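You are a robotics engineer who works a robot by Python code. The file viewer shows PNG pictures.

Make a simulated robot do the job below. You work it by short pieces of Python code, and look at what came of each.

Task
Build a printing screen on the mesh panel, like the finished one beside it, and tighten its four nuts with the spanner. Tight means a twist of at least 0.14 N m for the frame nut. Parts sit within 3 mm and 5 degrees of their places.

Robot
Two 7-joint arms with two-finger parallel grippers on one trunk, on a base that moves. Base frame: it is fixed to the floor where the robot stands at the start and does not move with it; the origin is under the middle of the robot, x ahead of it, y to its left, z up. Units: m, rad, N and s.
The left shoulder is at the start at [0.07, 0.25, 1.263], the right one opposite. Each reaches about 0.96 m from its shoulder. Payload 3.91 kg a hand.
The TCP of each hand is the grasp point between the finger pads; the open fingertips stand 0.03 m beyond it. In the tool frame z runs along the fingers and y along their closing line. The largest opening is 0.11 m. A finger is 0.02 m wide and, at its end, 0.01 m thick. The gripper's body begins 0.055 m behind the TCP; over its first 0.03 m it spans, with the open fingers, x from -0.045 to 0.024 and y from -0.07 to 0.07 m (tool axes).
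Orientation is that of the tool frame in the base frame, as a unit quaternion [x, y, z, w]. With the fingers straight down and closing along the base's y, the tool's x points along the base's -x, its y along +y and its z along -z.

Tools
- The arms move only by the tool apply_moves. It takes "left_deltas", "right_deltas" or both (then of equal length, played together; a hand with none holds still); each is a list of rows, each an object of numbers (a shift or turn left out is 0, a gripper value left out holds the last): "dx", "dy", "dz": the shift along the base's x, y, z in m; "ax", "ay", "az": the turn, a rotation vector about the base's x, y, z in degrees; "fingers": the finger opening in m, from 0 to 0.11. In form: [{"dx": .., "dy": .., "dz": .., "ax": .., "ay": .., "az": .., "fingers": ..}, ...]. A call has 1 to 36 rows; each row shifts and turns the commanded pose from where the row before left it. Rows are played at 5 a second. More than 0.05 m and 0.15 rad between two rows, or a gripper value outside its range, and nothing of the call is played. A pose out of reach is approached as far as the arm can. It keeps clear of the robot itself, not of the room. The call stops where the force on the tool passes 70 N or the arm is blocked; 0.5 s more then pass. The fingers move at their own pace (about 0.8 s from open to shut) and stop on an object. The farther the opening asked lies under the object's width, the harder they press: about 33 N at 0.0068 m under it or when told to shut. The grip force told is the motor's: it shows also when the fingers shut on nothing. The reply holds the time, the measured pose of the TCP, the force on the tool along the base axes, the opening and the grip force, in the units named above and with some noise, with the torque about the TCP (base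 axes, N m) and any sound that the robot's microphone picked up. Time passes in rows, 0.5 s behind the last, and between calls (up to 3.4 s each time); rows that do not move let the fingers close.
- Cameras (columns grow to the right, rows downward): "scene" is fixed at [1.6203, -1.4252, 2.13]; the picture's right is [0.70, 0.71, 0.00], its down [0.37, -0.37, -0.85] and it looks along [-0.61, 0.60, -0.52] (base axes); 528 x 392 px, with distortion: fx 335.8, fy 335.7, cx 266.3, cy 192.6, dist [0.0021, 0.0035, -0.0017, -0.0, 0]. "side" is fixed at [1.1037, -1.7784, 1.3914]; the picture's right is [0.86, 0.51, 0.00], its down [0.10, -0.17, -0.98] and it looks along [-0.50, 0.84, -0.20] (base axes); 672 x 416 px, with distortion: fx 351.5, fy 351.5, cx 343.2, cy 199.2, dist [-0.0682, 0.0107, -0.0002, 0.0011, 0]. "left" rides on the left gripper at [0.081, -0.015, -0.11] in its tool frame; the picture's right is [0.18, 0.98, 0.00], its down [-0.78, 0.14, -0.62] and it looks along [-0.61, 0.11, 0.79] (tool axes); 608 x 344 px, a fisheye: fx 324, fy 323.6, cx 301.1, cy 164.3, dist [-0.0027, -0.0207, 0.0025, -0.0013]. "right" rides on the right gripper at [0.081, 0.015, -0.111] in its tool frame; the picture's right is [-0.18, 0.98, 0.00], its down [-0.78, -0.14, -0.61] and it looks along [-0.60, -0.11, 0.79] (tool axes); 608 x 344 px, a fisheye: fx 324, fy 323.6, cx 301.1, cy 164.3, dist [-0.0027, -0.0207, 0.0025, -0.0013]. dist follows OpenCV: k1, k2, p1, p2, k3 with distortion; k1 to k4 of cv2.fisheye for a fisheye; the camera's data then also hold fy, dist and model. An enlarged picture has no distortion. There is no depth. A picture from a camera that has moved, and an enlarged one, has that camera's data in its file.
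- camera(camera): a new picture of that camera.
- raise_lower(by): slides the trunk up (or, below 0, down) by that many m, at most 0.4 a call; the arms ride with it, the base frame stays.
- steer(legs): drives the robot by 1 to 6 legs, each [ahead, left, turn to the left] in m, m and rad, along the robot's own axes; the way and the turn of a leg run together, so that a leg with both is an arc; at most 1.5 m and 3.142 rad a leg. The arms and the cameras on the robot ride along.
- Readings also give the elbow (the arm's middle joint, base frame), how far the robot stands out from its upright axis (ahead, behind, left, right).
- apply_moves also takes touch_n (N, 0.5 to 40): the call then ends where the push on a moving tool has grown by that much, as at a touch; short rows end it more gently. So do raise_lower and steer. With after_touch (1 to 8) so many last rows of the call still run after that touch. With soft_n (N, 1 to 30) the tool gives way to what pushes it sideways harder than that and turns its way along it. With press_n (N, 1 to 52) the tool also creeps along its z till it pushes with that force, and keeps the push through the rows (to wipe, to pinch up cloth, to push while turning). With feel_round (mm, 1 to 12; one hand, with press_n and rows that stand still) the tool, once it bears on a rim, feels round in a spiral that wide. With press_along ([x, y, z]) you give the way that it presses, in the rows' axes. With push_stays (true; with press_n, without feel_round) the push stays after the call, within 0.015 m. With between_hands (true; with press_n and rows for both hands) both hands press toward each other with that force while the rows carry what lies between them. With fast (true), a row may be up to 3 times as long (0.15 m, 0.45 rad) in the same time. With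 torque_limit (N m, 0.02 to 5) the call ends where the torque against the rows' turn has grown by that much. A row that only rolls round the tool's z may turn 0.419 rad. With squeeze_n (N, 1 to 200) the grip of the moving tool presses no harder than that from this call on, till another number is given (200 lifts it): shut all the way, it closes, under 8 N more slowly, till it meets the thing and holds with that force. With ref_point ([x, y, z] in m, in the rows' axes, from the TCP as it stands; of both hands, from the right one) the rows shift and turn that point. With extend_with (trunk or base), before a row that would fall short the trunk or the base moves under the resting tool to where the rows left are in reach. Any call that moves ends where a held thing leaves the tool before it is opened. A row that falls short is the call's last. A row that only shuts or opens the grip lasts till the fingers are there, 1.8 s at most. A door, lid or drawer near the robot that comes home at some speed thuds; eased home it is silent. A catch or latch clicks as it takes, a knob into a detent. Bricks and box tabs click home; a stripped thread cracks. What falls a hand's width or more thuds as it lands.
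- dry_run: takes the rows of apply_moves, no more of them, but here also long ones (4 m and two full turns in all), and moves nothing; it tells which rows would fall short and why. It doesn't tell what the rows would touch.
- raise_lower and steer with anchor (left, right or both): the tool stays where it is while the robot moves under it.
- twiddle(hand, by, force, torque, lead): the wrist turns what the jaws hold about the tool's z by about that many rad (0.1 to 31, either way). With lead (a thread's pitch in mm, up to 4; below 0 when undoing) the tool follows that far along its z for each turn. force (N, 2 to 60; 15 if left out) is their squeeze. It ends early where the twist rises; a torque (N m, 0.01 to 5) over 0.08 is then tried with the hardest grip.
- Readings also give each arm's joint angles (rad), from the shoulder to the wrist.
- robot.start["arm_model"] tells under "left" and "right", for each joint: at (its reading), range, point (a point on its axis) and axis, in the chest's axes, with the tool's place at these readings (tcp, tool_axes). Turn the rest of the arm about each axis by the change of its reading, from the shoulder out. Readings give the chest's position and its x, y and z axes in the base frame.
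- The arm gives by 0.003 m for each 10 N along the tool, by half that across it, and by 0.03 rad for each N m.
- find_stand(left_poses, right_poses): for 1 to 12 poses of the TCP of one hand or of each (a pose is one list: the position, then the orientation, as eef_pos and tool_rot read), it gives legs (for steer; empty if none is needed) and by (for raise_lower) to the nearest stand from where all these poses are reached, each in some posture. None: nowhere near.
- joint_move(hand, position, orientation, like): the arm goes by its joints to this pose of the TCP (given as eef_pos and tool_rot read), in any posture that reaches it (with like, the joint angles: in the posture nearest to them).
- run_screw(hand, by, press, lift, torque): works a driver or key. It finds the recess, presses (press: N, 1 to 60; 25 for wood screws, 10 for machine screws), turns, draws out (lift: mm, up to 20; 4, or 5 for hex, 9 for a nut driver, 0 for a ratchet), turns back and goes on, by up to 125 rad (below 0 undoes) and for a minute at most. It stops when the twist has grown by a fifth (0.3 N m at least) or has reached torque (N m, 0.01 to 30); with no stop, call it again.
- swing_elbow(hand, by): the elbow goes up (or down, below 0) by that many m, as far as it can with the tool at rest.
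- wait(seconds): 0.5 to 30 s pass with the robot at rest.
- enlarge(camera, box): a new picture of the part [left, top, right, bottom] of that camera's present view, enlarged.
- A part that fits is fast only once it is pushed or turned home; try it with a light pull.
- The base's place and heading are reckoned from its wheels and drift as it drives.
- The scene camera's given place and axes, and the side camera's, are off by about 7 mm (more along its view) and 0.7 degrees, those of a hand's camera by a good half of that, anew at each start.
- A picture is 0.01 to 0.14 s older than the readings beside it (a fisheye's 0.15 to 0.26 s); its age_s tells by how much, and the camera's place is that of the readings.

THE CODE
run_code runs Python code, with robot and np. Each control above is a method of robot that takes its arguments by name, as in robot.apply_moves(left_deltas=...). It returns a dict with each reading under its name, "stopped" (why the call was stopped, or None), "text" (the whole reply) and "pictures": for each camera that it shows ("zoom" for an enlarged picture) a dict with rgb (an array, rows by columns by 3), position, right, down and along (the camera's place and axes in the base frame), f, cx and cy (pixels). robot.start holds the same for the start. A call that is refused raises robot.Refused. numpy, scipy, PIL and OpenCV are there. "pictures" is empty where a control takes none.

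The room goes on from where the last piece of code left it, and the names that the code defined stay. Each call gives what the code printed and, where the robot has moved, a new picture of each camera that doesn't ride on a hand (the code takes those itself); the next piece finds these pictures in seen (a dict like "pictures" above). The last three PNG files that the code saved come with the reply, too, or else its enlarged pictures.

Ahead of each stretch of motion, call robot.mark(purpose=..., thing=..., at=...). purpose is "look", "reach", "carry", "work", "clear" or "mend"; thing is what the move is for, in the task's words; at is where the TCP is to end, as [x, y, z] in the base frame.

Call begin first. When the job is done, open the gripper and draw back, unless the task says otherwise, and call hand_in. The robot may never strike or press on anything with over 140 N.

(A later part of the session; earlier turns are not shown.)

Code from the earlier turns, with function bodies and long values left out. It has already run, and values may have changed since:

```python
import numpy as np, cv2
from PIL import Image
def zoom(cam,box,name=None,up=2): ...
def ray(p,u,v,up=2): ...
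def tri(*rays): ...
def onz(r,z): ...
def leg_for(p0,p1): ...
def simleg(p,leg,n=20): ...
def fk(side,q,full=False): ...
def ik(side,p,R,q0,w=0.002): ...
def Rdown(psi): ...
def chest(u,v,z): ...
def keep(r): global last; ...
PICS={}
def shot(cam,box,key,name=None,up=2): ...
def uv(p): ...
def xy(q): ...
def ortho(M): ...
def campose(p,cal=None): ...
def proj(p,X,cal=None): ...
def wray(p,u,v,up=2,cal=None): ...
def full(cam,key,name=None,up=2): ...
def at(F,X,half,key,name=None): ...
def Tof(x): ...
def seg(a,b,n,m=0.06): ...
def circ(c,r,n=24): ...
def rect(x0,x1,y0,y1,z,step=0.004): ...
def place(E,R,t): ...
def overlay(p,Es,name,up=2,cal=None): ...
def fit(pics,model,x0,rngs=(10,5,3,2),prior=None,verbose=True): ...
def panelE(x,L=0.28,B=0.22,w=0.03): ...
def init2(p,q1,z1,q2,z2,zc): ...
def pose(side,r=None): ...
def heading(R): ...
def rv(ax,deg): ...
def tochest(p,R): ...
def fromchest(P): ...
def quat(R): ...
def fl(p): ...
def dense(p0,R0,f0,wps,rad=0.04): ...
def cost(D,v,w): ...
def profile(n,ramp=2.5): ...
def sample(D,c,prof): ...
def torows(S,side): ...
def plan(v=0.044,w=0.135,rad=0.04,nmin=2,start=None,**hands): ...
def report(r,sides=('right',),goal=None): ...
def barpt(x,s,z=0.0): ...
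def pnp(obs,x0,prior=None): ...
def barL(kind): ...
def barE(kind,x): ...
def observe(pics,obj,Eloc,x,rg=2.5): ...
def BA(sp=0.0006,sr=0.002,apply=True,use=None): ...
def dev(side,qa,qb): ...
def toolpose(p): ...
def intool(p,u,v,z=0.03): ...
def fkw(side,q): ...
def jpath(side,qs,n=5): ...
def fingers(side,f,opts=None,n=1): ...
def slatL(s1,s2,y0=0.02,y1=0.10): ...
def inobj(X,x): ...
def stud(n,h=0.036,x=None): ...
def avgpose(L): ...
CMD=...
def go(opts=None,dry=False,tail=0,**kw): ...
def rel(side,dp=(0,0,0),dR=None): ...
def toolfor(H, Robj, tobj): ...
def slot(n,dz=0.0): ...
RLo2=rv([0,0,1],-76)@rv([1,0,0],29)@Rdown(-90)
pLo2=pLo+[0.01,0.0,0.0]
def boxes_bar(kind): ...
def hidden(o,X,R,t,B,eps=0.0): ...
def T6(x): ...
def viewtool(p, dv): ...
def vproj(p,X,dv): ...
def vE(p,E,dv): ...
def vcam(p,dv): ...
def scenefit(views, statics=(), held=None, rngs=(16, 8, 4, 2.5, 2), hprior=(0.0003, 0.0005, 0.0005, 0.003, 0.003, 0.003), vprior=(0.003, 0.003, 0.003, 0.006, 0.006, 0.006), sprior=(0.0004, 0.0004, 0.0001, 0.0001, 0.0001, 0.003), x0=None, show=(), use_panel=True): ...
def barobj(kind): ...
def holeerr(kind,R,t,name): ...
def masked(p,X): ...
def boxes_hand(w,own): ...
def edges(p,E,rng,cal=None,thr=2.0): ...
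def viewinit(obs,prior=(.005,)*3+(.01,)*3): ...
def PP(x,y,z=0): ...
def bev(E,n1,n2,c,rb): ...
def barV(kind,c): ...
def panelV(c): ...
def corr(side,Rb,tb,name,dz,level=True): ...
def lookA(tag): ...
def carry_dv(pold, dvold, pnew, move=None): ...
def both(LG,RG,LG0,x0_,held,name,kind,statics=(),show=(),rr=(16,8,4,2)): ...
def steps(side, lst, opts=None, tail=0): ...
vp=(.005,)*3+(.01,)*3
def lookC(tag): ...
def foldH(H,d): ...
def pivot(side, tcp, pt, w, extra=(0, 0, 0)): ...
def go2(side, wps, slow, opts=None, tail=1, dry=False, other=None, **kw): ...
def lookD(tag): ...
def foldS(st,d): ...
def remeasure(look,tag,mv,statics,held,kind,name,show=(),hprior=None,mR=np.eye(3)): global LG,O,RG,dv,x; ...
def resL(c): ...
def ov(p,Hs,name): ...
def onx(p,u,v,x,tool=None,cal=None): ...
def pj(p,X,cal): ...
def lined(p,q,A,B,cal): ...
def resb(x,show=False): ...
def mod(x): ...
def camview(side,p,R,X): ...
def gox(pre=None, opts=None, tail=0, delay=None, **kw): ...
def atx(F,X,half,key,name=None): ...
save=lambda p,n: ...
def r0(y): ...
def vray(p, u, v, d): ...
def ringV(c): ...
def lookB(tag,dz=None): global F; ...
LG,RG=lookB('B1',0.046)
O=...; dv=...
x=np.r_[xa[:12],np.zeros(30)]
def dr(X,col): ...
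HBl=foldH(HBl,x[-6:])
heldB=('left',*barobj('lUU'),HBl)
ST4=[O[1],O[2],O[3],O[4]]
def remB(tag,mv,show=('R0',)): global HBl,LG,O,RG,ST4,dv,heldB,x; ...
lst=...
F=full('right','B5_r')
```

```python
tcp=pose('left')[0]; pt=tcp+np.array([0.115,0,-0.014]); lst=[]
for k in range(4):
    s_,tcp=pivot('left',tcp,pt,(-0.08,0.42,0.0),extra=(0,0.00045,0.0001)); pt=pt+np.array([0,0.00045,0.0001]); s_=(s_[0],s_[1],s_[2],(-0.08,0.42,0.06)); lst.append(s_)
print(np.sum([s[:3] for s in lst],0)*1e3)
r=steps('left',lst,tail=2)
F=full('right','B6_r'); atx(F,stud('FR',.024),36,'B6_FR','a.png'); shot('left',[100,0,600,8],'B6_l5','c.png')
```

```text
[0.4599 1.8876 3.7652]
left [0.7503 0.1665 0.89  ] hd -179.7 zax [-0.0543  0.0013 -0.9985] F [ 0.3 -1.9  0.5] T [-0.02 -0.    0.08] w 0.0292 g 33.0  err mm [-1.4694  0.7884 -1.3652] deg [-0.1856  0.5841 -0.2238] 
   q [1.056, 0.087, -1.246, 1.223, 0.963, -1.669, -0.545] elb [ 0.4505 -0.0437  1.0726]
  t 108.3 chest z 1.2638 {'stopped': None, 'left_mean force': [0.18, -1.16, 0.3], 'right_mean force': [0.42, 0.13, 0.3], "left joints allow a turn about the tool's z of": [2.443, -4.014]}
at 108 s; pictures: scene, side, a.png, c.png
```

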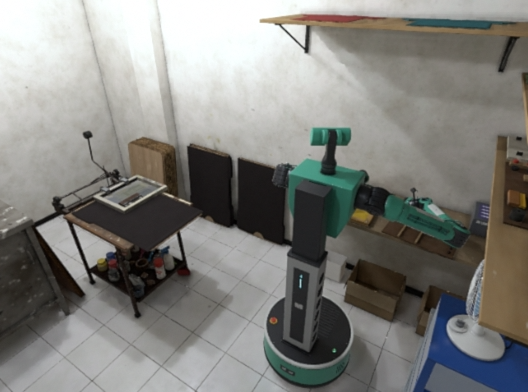

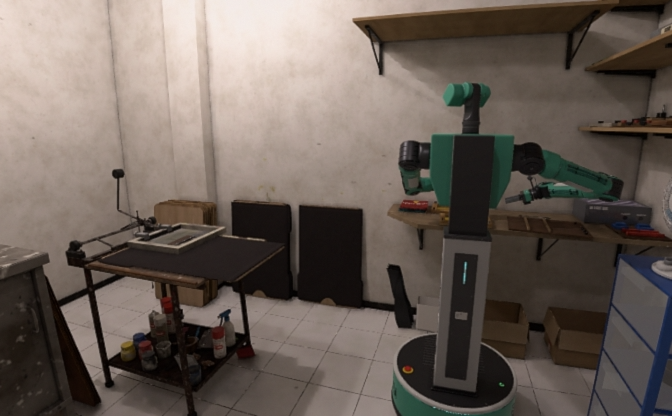

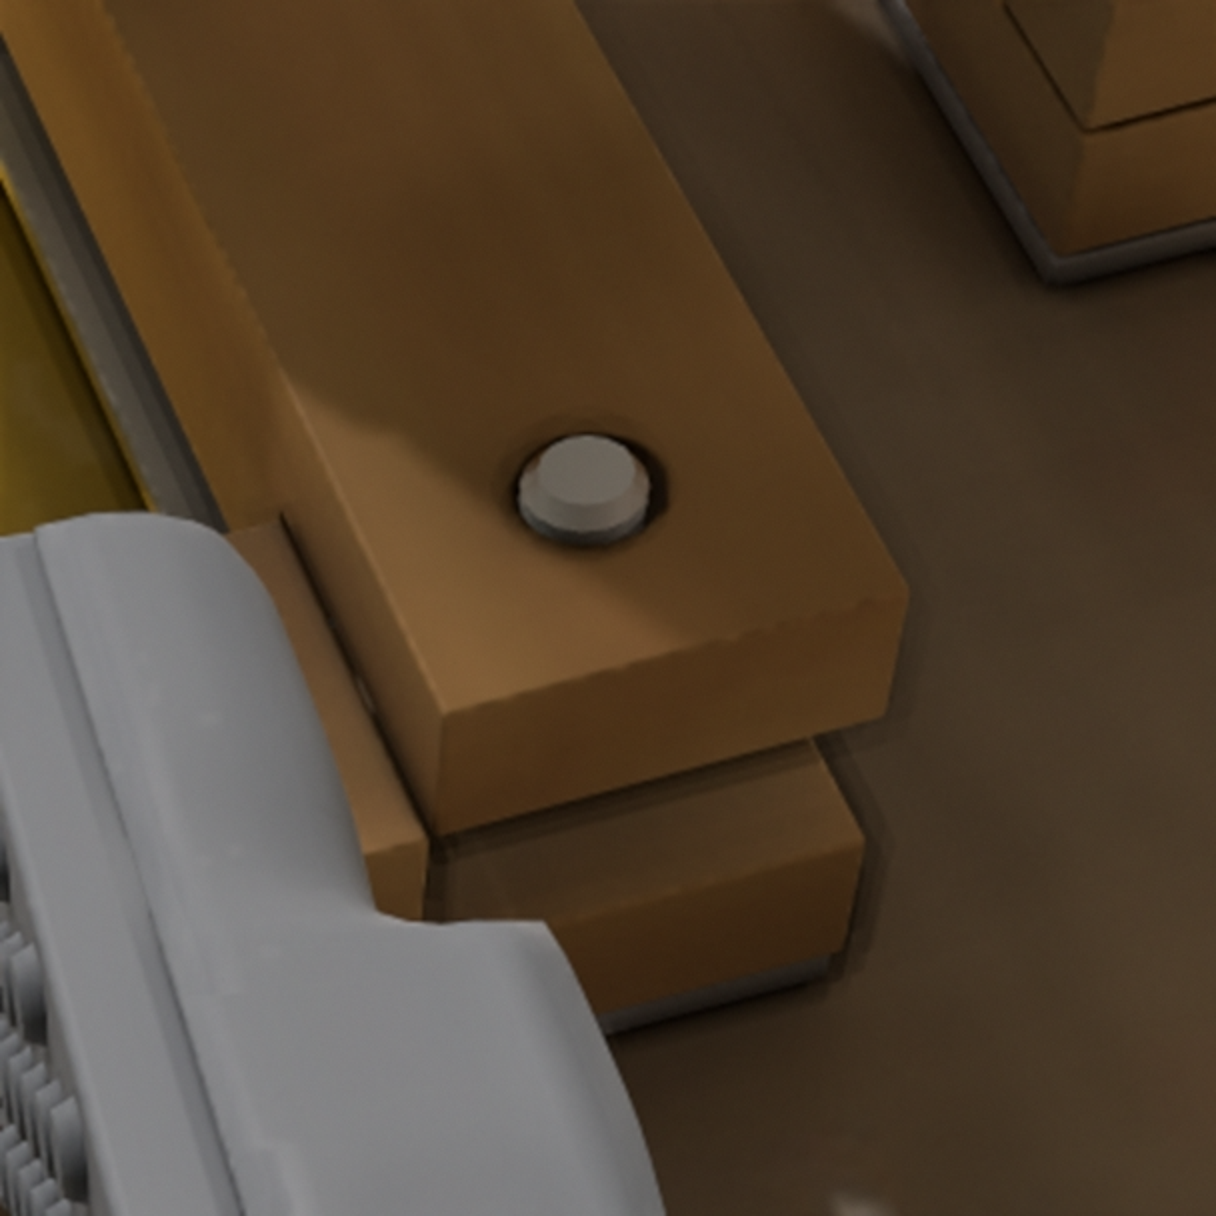

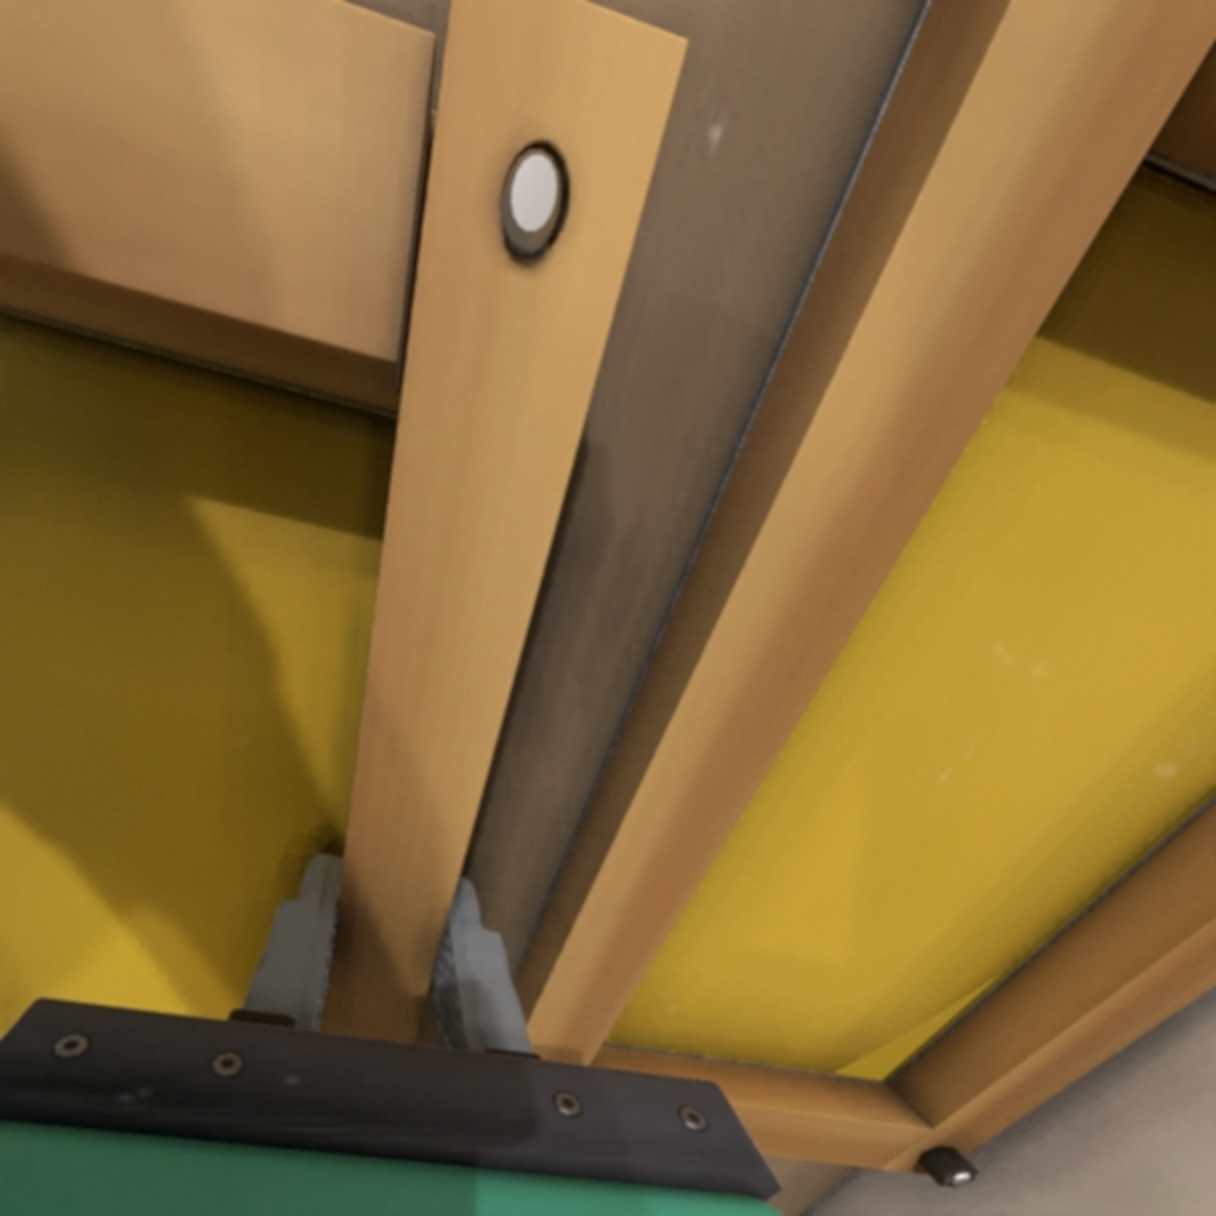

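```python
lst=[(0,0,-0.0015),(0,0,-0.002),(0,0,-0.002),(0,0,-0.002),(0,0,-0.001)]
r=steps('left',lst,opts=dict(touch_n=4),tail=2)
F=full('right','B7_r'); atx(F,stud('FR',.024),36,'B7_FR','a.png'); shot('left',[100,0,600,8],'B7_l5','c.png'); atx(F,PP(0,.085,.012),45,'B7_mid','b.png')
```

```text
left [0.7515 0.1661 0.8842] hd -179.81 zax [-0.052   0.0031 -0.9986] F [-0.   0.6  3.7] T [-0.01 -0.05 -0.01] w 0.0292 g 32.9  err mm [-0.2457  0.3382  1.3348] deg [-0.0898  0.456  -0.3397] 
   q [1.049, 0.084, -1.25, 1.215, 0.958, -1.656, -0.55] elb [ 0.4536 -0.0474  1.0672]
  t 109.9 chest z 1.2638 {'stopped': None, 'left_mean force': [-0.29, 0.26, 2.76], 'right_mean force': [0.27, 0.32, -0.09], "left joints allow a turn about the tool's z of": [2.443, -4.014]}
at 110 s; pictures: scene, side, a.png, c.png, b.png
```

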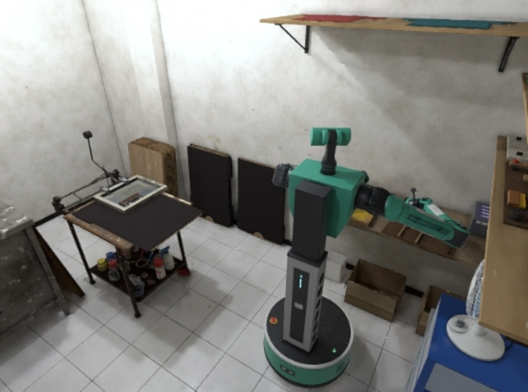

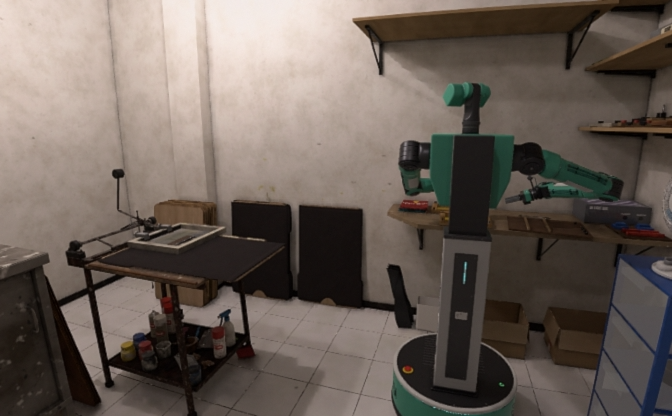

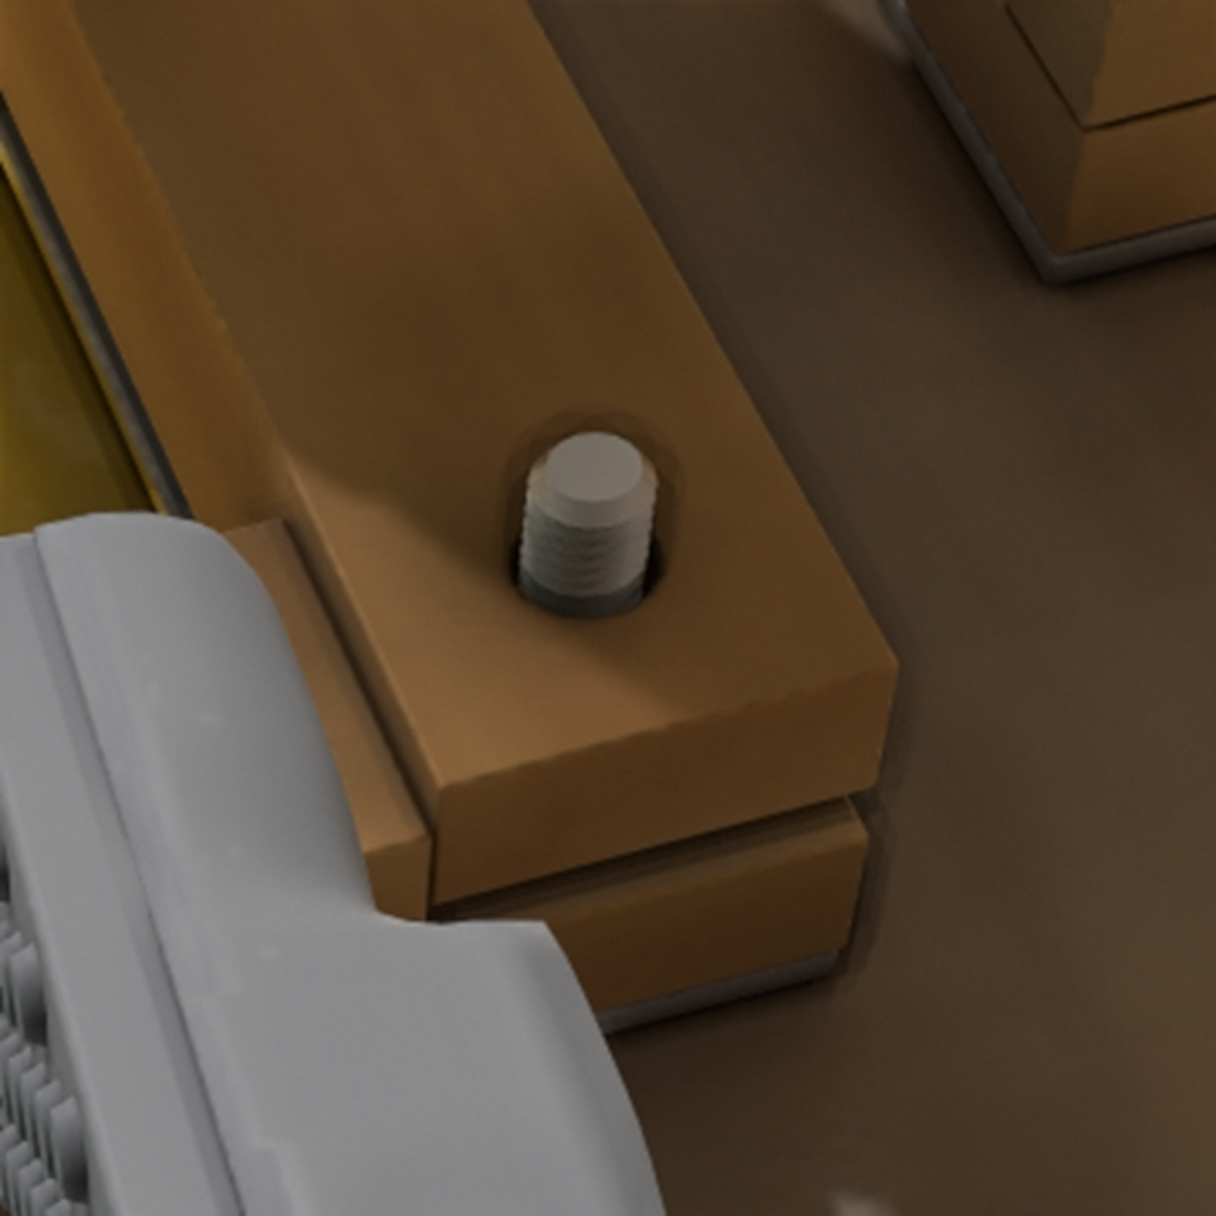

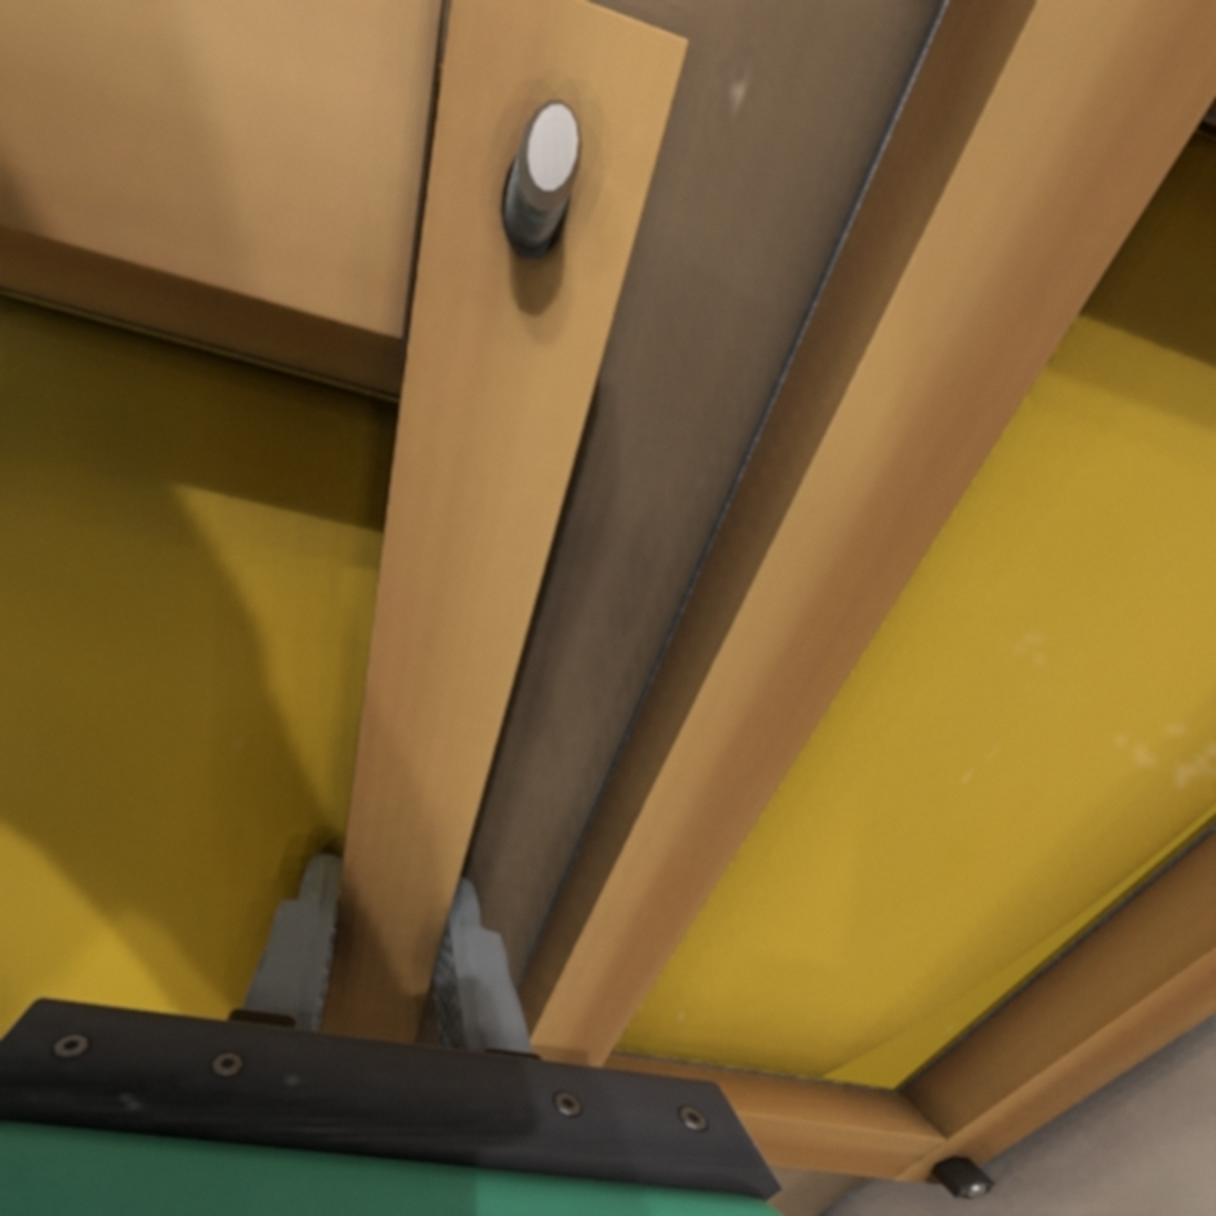

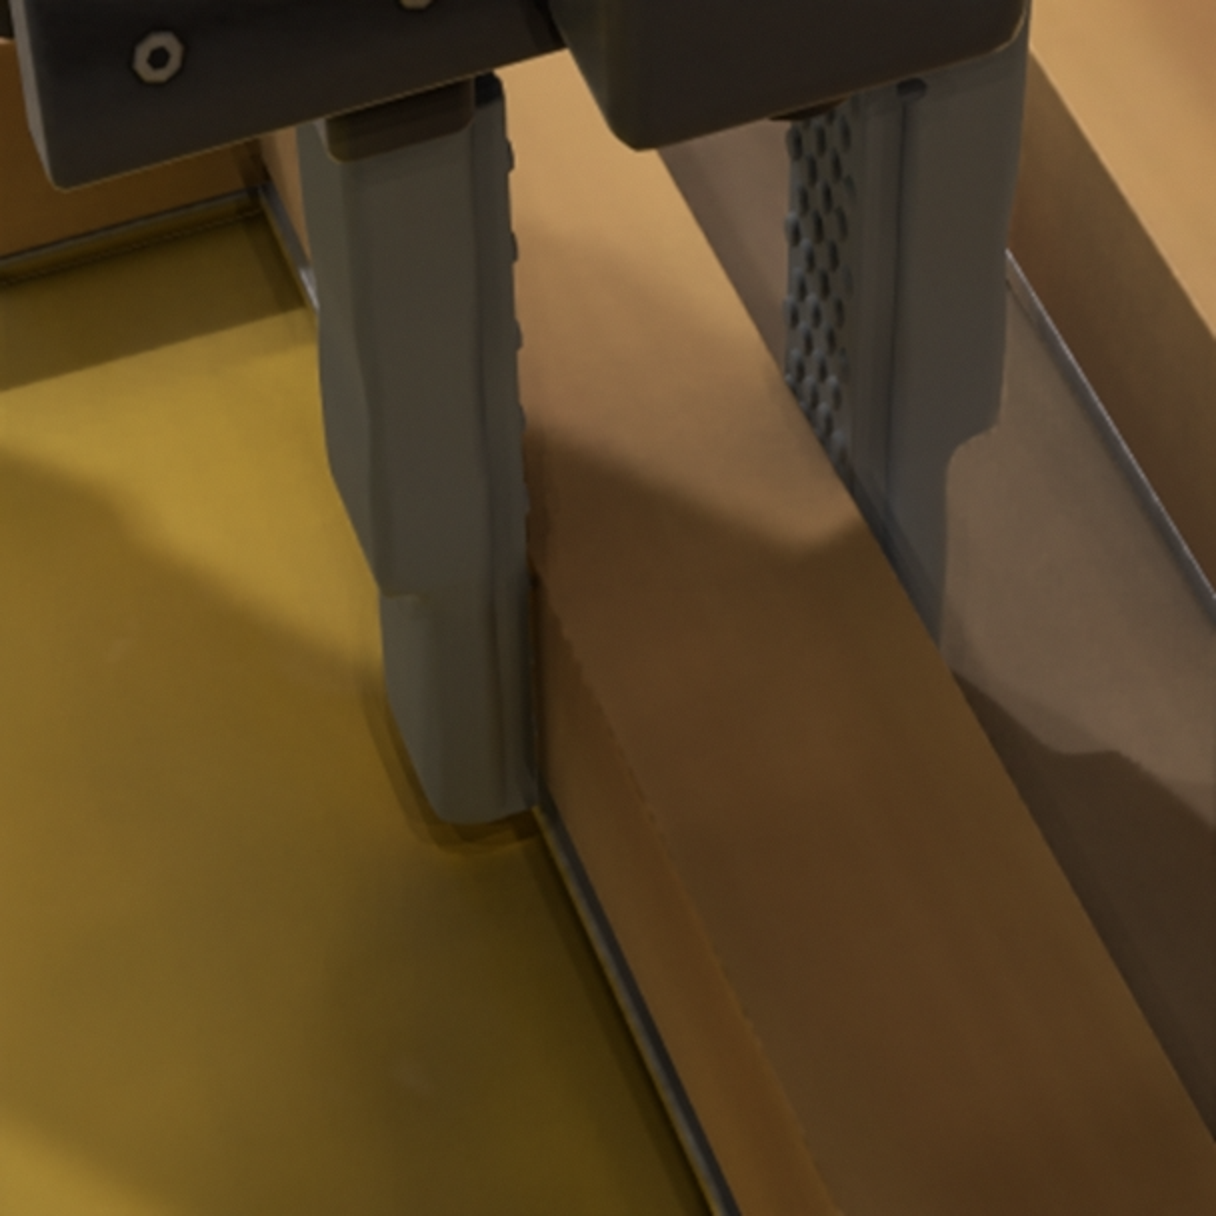

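```python
pl,Rl=CMD['left']
robot.mark(purpose='clear',thing='back long bar, let go on its studs',at=fl(pLo2))
CMD['left']=(pl+[0,0,0.0008],Rl)
gox(pre={'left':[{'dz':0.0008},{'fingers':0.042},{}]},left=[(pl+[0,0,0.07],Rl,0.042),(np.array([0.62,0.09,1.02]),rv([0,1,0],-12)@Rdown(186),0.042),(pLo2,RLo2,0.042)],tail=2)
F=full('right','B8_r','a.png'); atx(F,stud('FR',.024),36,'B8_FR','b.png'); full('left','B8_l','c.png')
```

```text
left [ 0.4585 -0.0001  1.0488] hd -166.15 zax [ 0.4561  0.1105 -0.883 ] F [ 0.2  0.  -0.9] T [ 0.03 -0.01  0.  ] w 0.0427 g 0.1  err mm [-1.5161 -0.1415 -1.2   ] deg [-0.3331  0.9577 -0.2047] 
   q [0.649, 1.121, -0.63, 2.194, 1.539, -1.389, -0.473] elb [ 0.1166 -0.2767  1.1268]
  t 113.6 chest z 1.2642 {'stopped': None, 'left_mean force': [-0.18, 0.04, 0.13], 'right_mean force': [0.05, 0.2, 0.3], "left joints allow a turn about the tool's z of": [2.443, -3.491]}
at 114 s; pictures: scene, side, a.png, b.png, c.png
```

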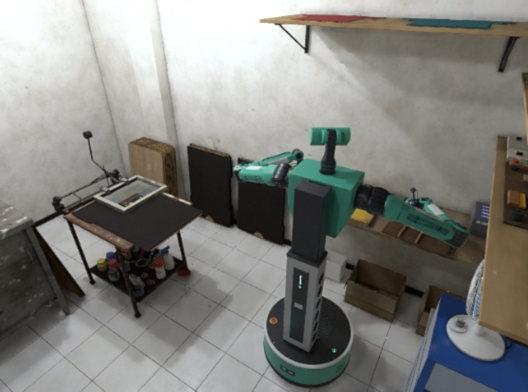

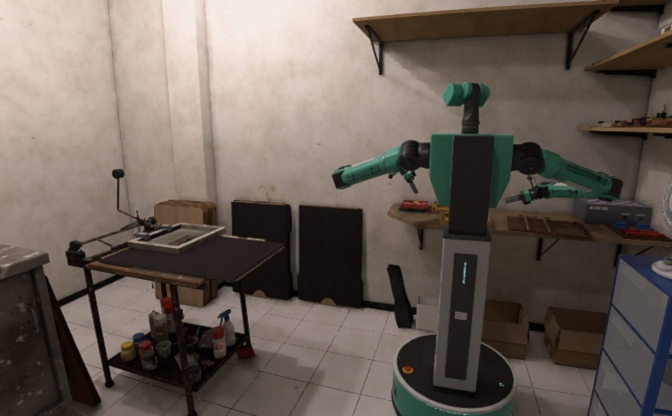

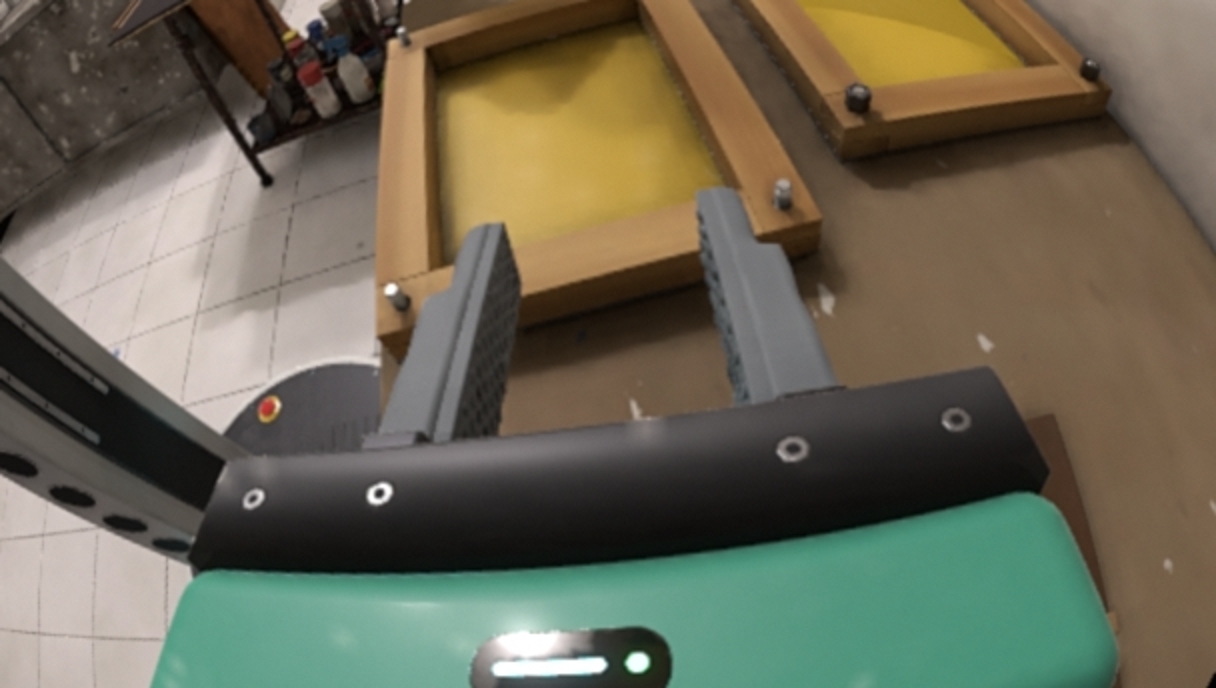

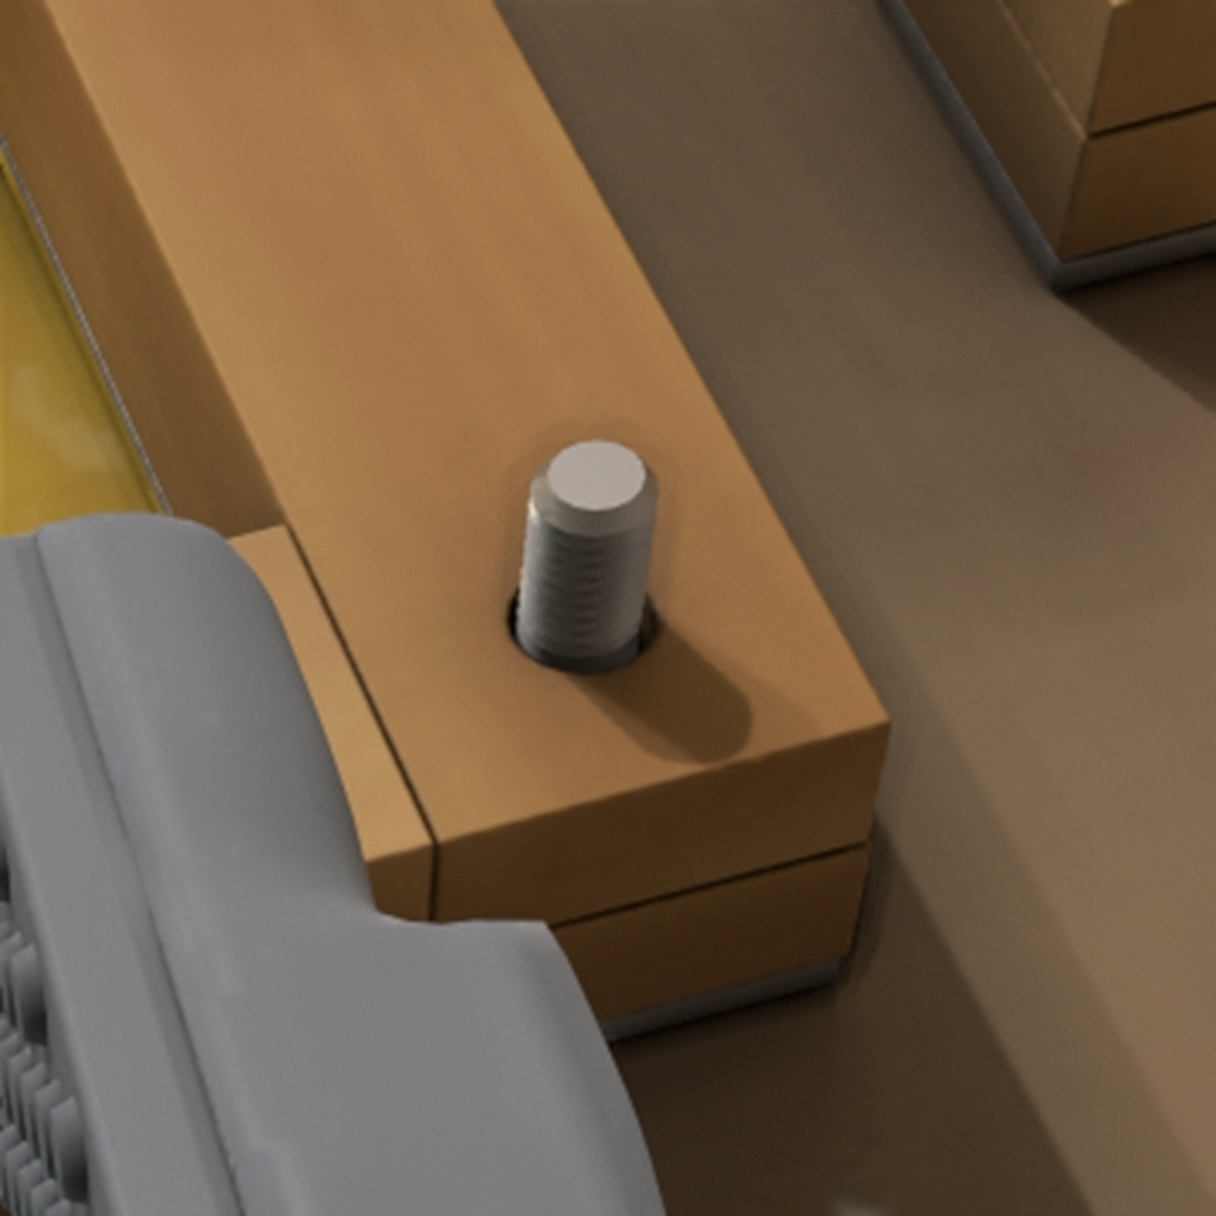

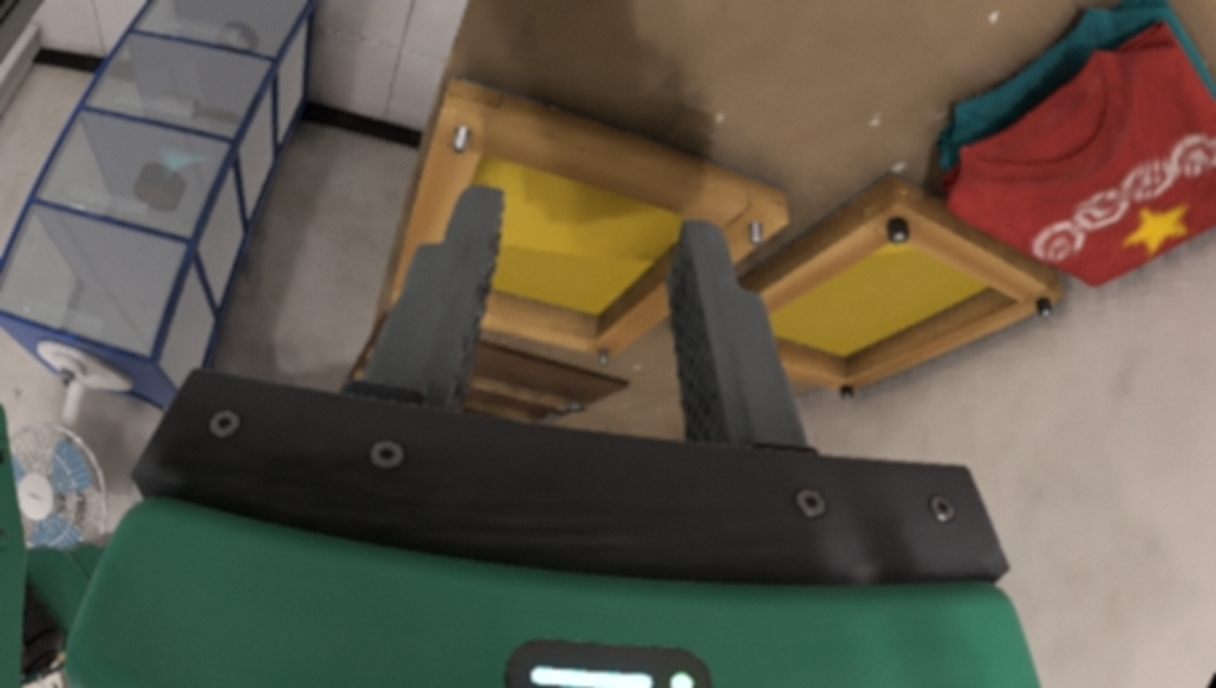

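```python
F=PICS['B8_l']; a=at(F,stud('FL',.024),28,'B8_lFL'); b=at(F,stud('NL',.024),28,'B8_lNL')
def sheet(keys,name,n=2,sz=608):
    ims=[cv2.resize((PICS[k] if isinstance(k,str) else k)['rgb'],(sz,sz),interpolation=cv2.INTER_CUBIC) for k in keys]
    while len(ims)%n: ims.append(ims[0]*0)
    Image.fromarray(np.vstack([np.hstack(ims[i:i+n]) for i in range(0,len(ims),n)])).save(name)
sheet([a,b],'a.png'); sheet(['20_n1','20_n2','20_n3','18_n4'],'b.png'); sheet(['18_n3','18_nuts','20_D','18_sp'],'c.png')
print([k for k in PICS])
for k in ['20_n1','18_n4']: print(k,toolpose(PICS[k])[0],heading(toolpose(PICS[k])[1]),campose(PICS[k])[0])
```

```text
['v1_panel', 'v1_tray', 'v1_model', 'v1_NL', 'v1_Al', 'v1_sp', 'v1_full', 'v1_pa', 'v1_pb', 'v1_pc', 'v1_pd', 'v2_full', 'g2_full', 'v2_A', 'v2_CB', 'v2_Ar', 'v2_Al', 'v2_Cl', 'v2_Br', 'v2_Bl', 'v2_sp', 'v3_full', 'g3_full', 'v3_A', 'v3_CB', 'v3_A2', 'v3_f1', 'v3_f2', 'v4_full', 'v4_A', 'v4_CB', 'v4_A2', 'v4_sl', 'g5_full', 'g5_P', 'g5_NL', 'v5_full', 'v6_full', 'g6_full', 'g6_NL', 'g6_bar', 'g6_FL', 'g6_FR', 'g6_P', 'v6_A', 'v6_P1', 'v6_P2', 'v6_P3', '7g_NL', '7g_bar', '7g_FL', '7g_FR', '7g_P', '7v_A', '7v_P1', '7v_P2', '7v_P3', '8g_NL', '8g_bar', '8g_FL', '8g_FR', '8g_P', '8v_A', '8v_P1', '8v_P2', '8v_P3', '9g_NL', '9g_P', '10g_NL', '10g_bar', '10g_FL', '10g_FR', '10g_P', '10v_A', '10v_P1', '10v_P2', '10v_P3', '11g_NL', '11g_P', '12_full', '12_A', '12_sl', '12_sl2', '12_B', '13_full', '13g_full', '13g_NL', '13g_FL', '13g_mid', '13g_m2', '13g_P', '13_C', '13_P1', '13_P2', '13_P3', '14g_NL', '14g_P', '14g_FL', '14g_mid', '14g_m2', '14_C', '14_P1', '14_P2', '14_P3', '15g_NL', '15g_FL', '15g_mid', '15g_m2', '15g_P', '15_C', '15_P1', '15_P2', '15_P3', '16g_NL', '16g_FL', '16g_mid', '16g_m2', '16g_P', '16_C', '16_P1', '16_P2', '16_P3',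 '17g_NL', '17g_P', '18_full', '18_D', '18_nuts', '18_B', '18_n3', '18_n4', '18_sp', '19_full', '19_D', '19_D2', '20_full', '20g_full', '20_D', '20_B', '20_n1', '20_n2', '20_n3', '20_sp', '21_full', '21_D', '22_full', '22_D', '22_D2', '23_full', '24_full', '24g_full', '24g_NR', '24g_FR', '24g_NL', '24g_FL', '24g_P', '24_D', '24_P1', '24_P2', '24_P3', '25g_NR', '25g_FR', '25g_NL', '25g_FL', '25g_P', '25_D', '25_P1', '25_P2', '25_P3', '26g_P', '27_full', '27_B', '27_sp1', '27_sp2', '28_full', '28_B', '28_B2', '29_full', '29g_full', '29_f1', '29_f2', '29_B1', '29_B2', 'h_l', 'h_r', 'h_hole', 'h_mid', 'h_top', 'h_lown', 'h_rown', 'h_rfin', 'h2_l', 'h2_r', 'h2_a', 'h2_b', 'h2_c', 'h3_l', 'h3_r', 'B0_FR', 'B0_FL', 'B0_NR', 'B0_NL', 'B0_all', 'B0_lend', 'B1_l', 'B1_r', 'B1_FR', 'B1_FL', 'B1_NR', 'B1_NL', 'B1_all', 'B1_l1', 'B1_l2', 'B1_l3', 'B1_l4', 'B1_l5', 'B1_l6', 'B1_m2', 'B1_m3', 'B1_m4', 'B1_m5', 'B2_r', 'B2_l', 'B2_FR', 'B2_FL', 'B2_NR', 'B2_NL', 'B2_m2', 'B2_m3', 'B2_all', 'B2_l1', 'B2_l2', 'B2_l3', 'B2_l4', 'B2_l5', 'B2_l6', 'B2_m4', 'B2_m5', 'B3_r', 'B3_FR', 'B3_FL', 'B3_l5', 'B3_l', 'B3_NR', 'B3_NL', 'B3_m2', 'B3_m3', 'B3_all', 'B3_l1', 'B3_l2', 'B3_l3', 'B3_l4', 'B3_l6', 'B3_m4', 'B3_m5', 'B3_sh', 'B4_r', 'B4_FR', 'B4_l5', 'B4_l', 'B4_FL', 'B4_NR', 'B4_NL', 'B4_m2', 'B4_m3', 'B4_all', 'B4_l1', 'B4_l2', 'B4_l3', 'B4_l4', 'B4_l6', 'B4_m4', 'B4_m5', 'B5_r', 'B5_FR', 'B5_l5', 'B6_r', 'B6_FR', 'B6_l5', 'B7_r', 'B7_FR', 'B7_l5', 'B7_mid', 'B8_r', 'B8_FR', 'B8_l', 'B8_lFL', 'B8_lNL']
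20_n1 [1.2559 0.0819 0.9733] -122.95863245192376 [1.201  0.0218 1.086 ]
18_n4 [1.3204 0.0819 0.9532] -97.273315623275 [1.2973 0.0046 1.0664]
at 114 s; pictures: a.png, b.png, c.png
```

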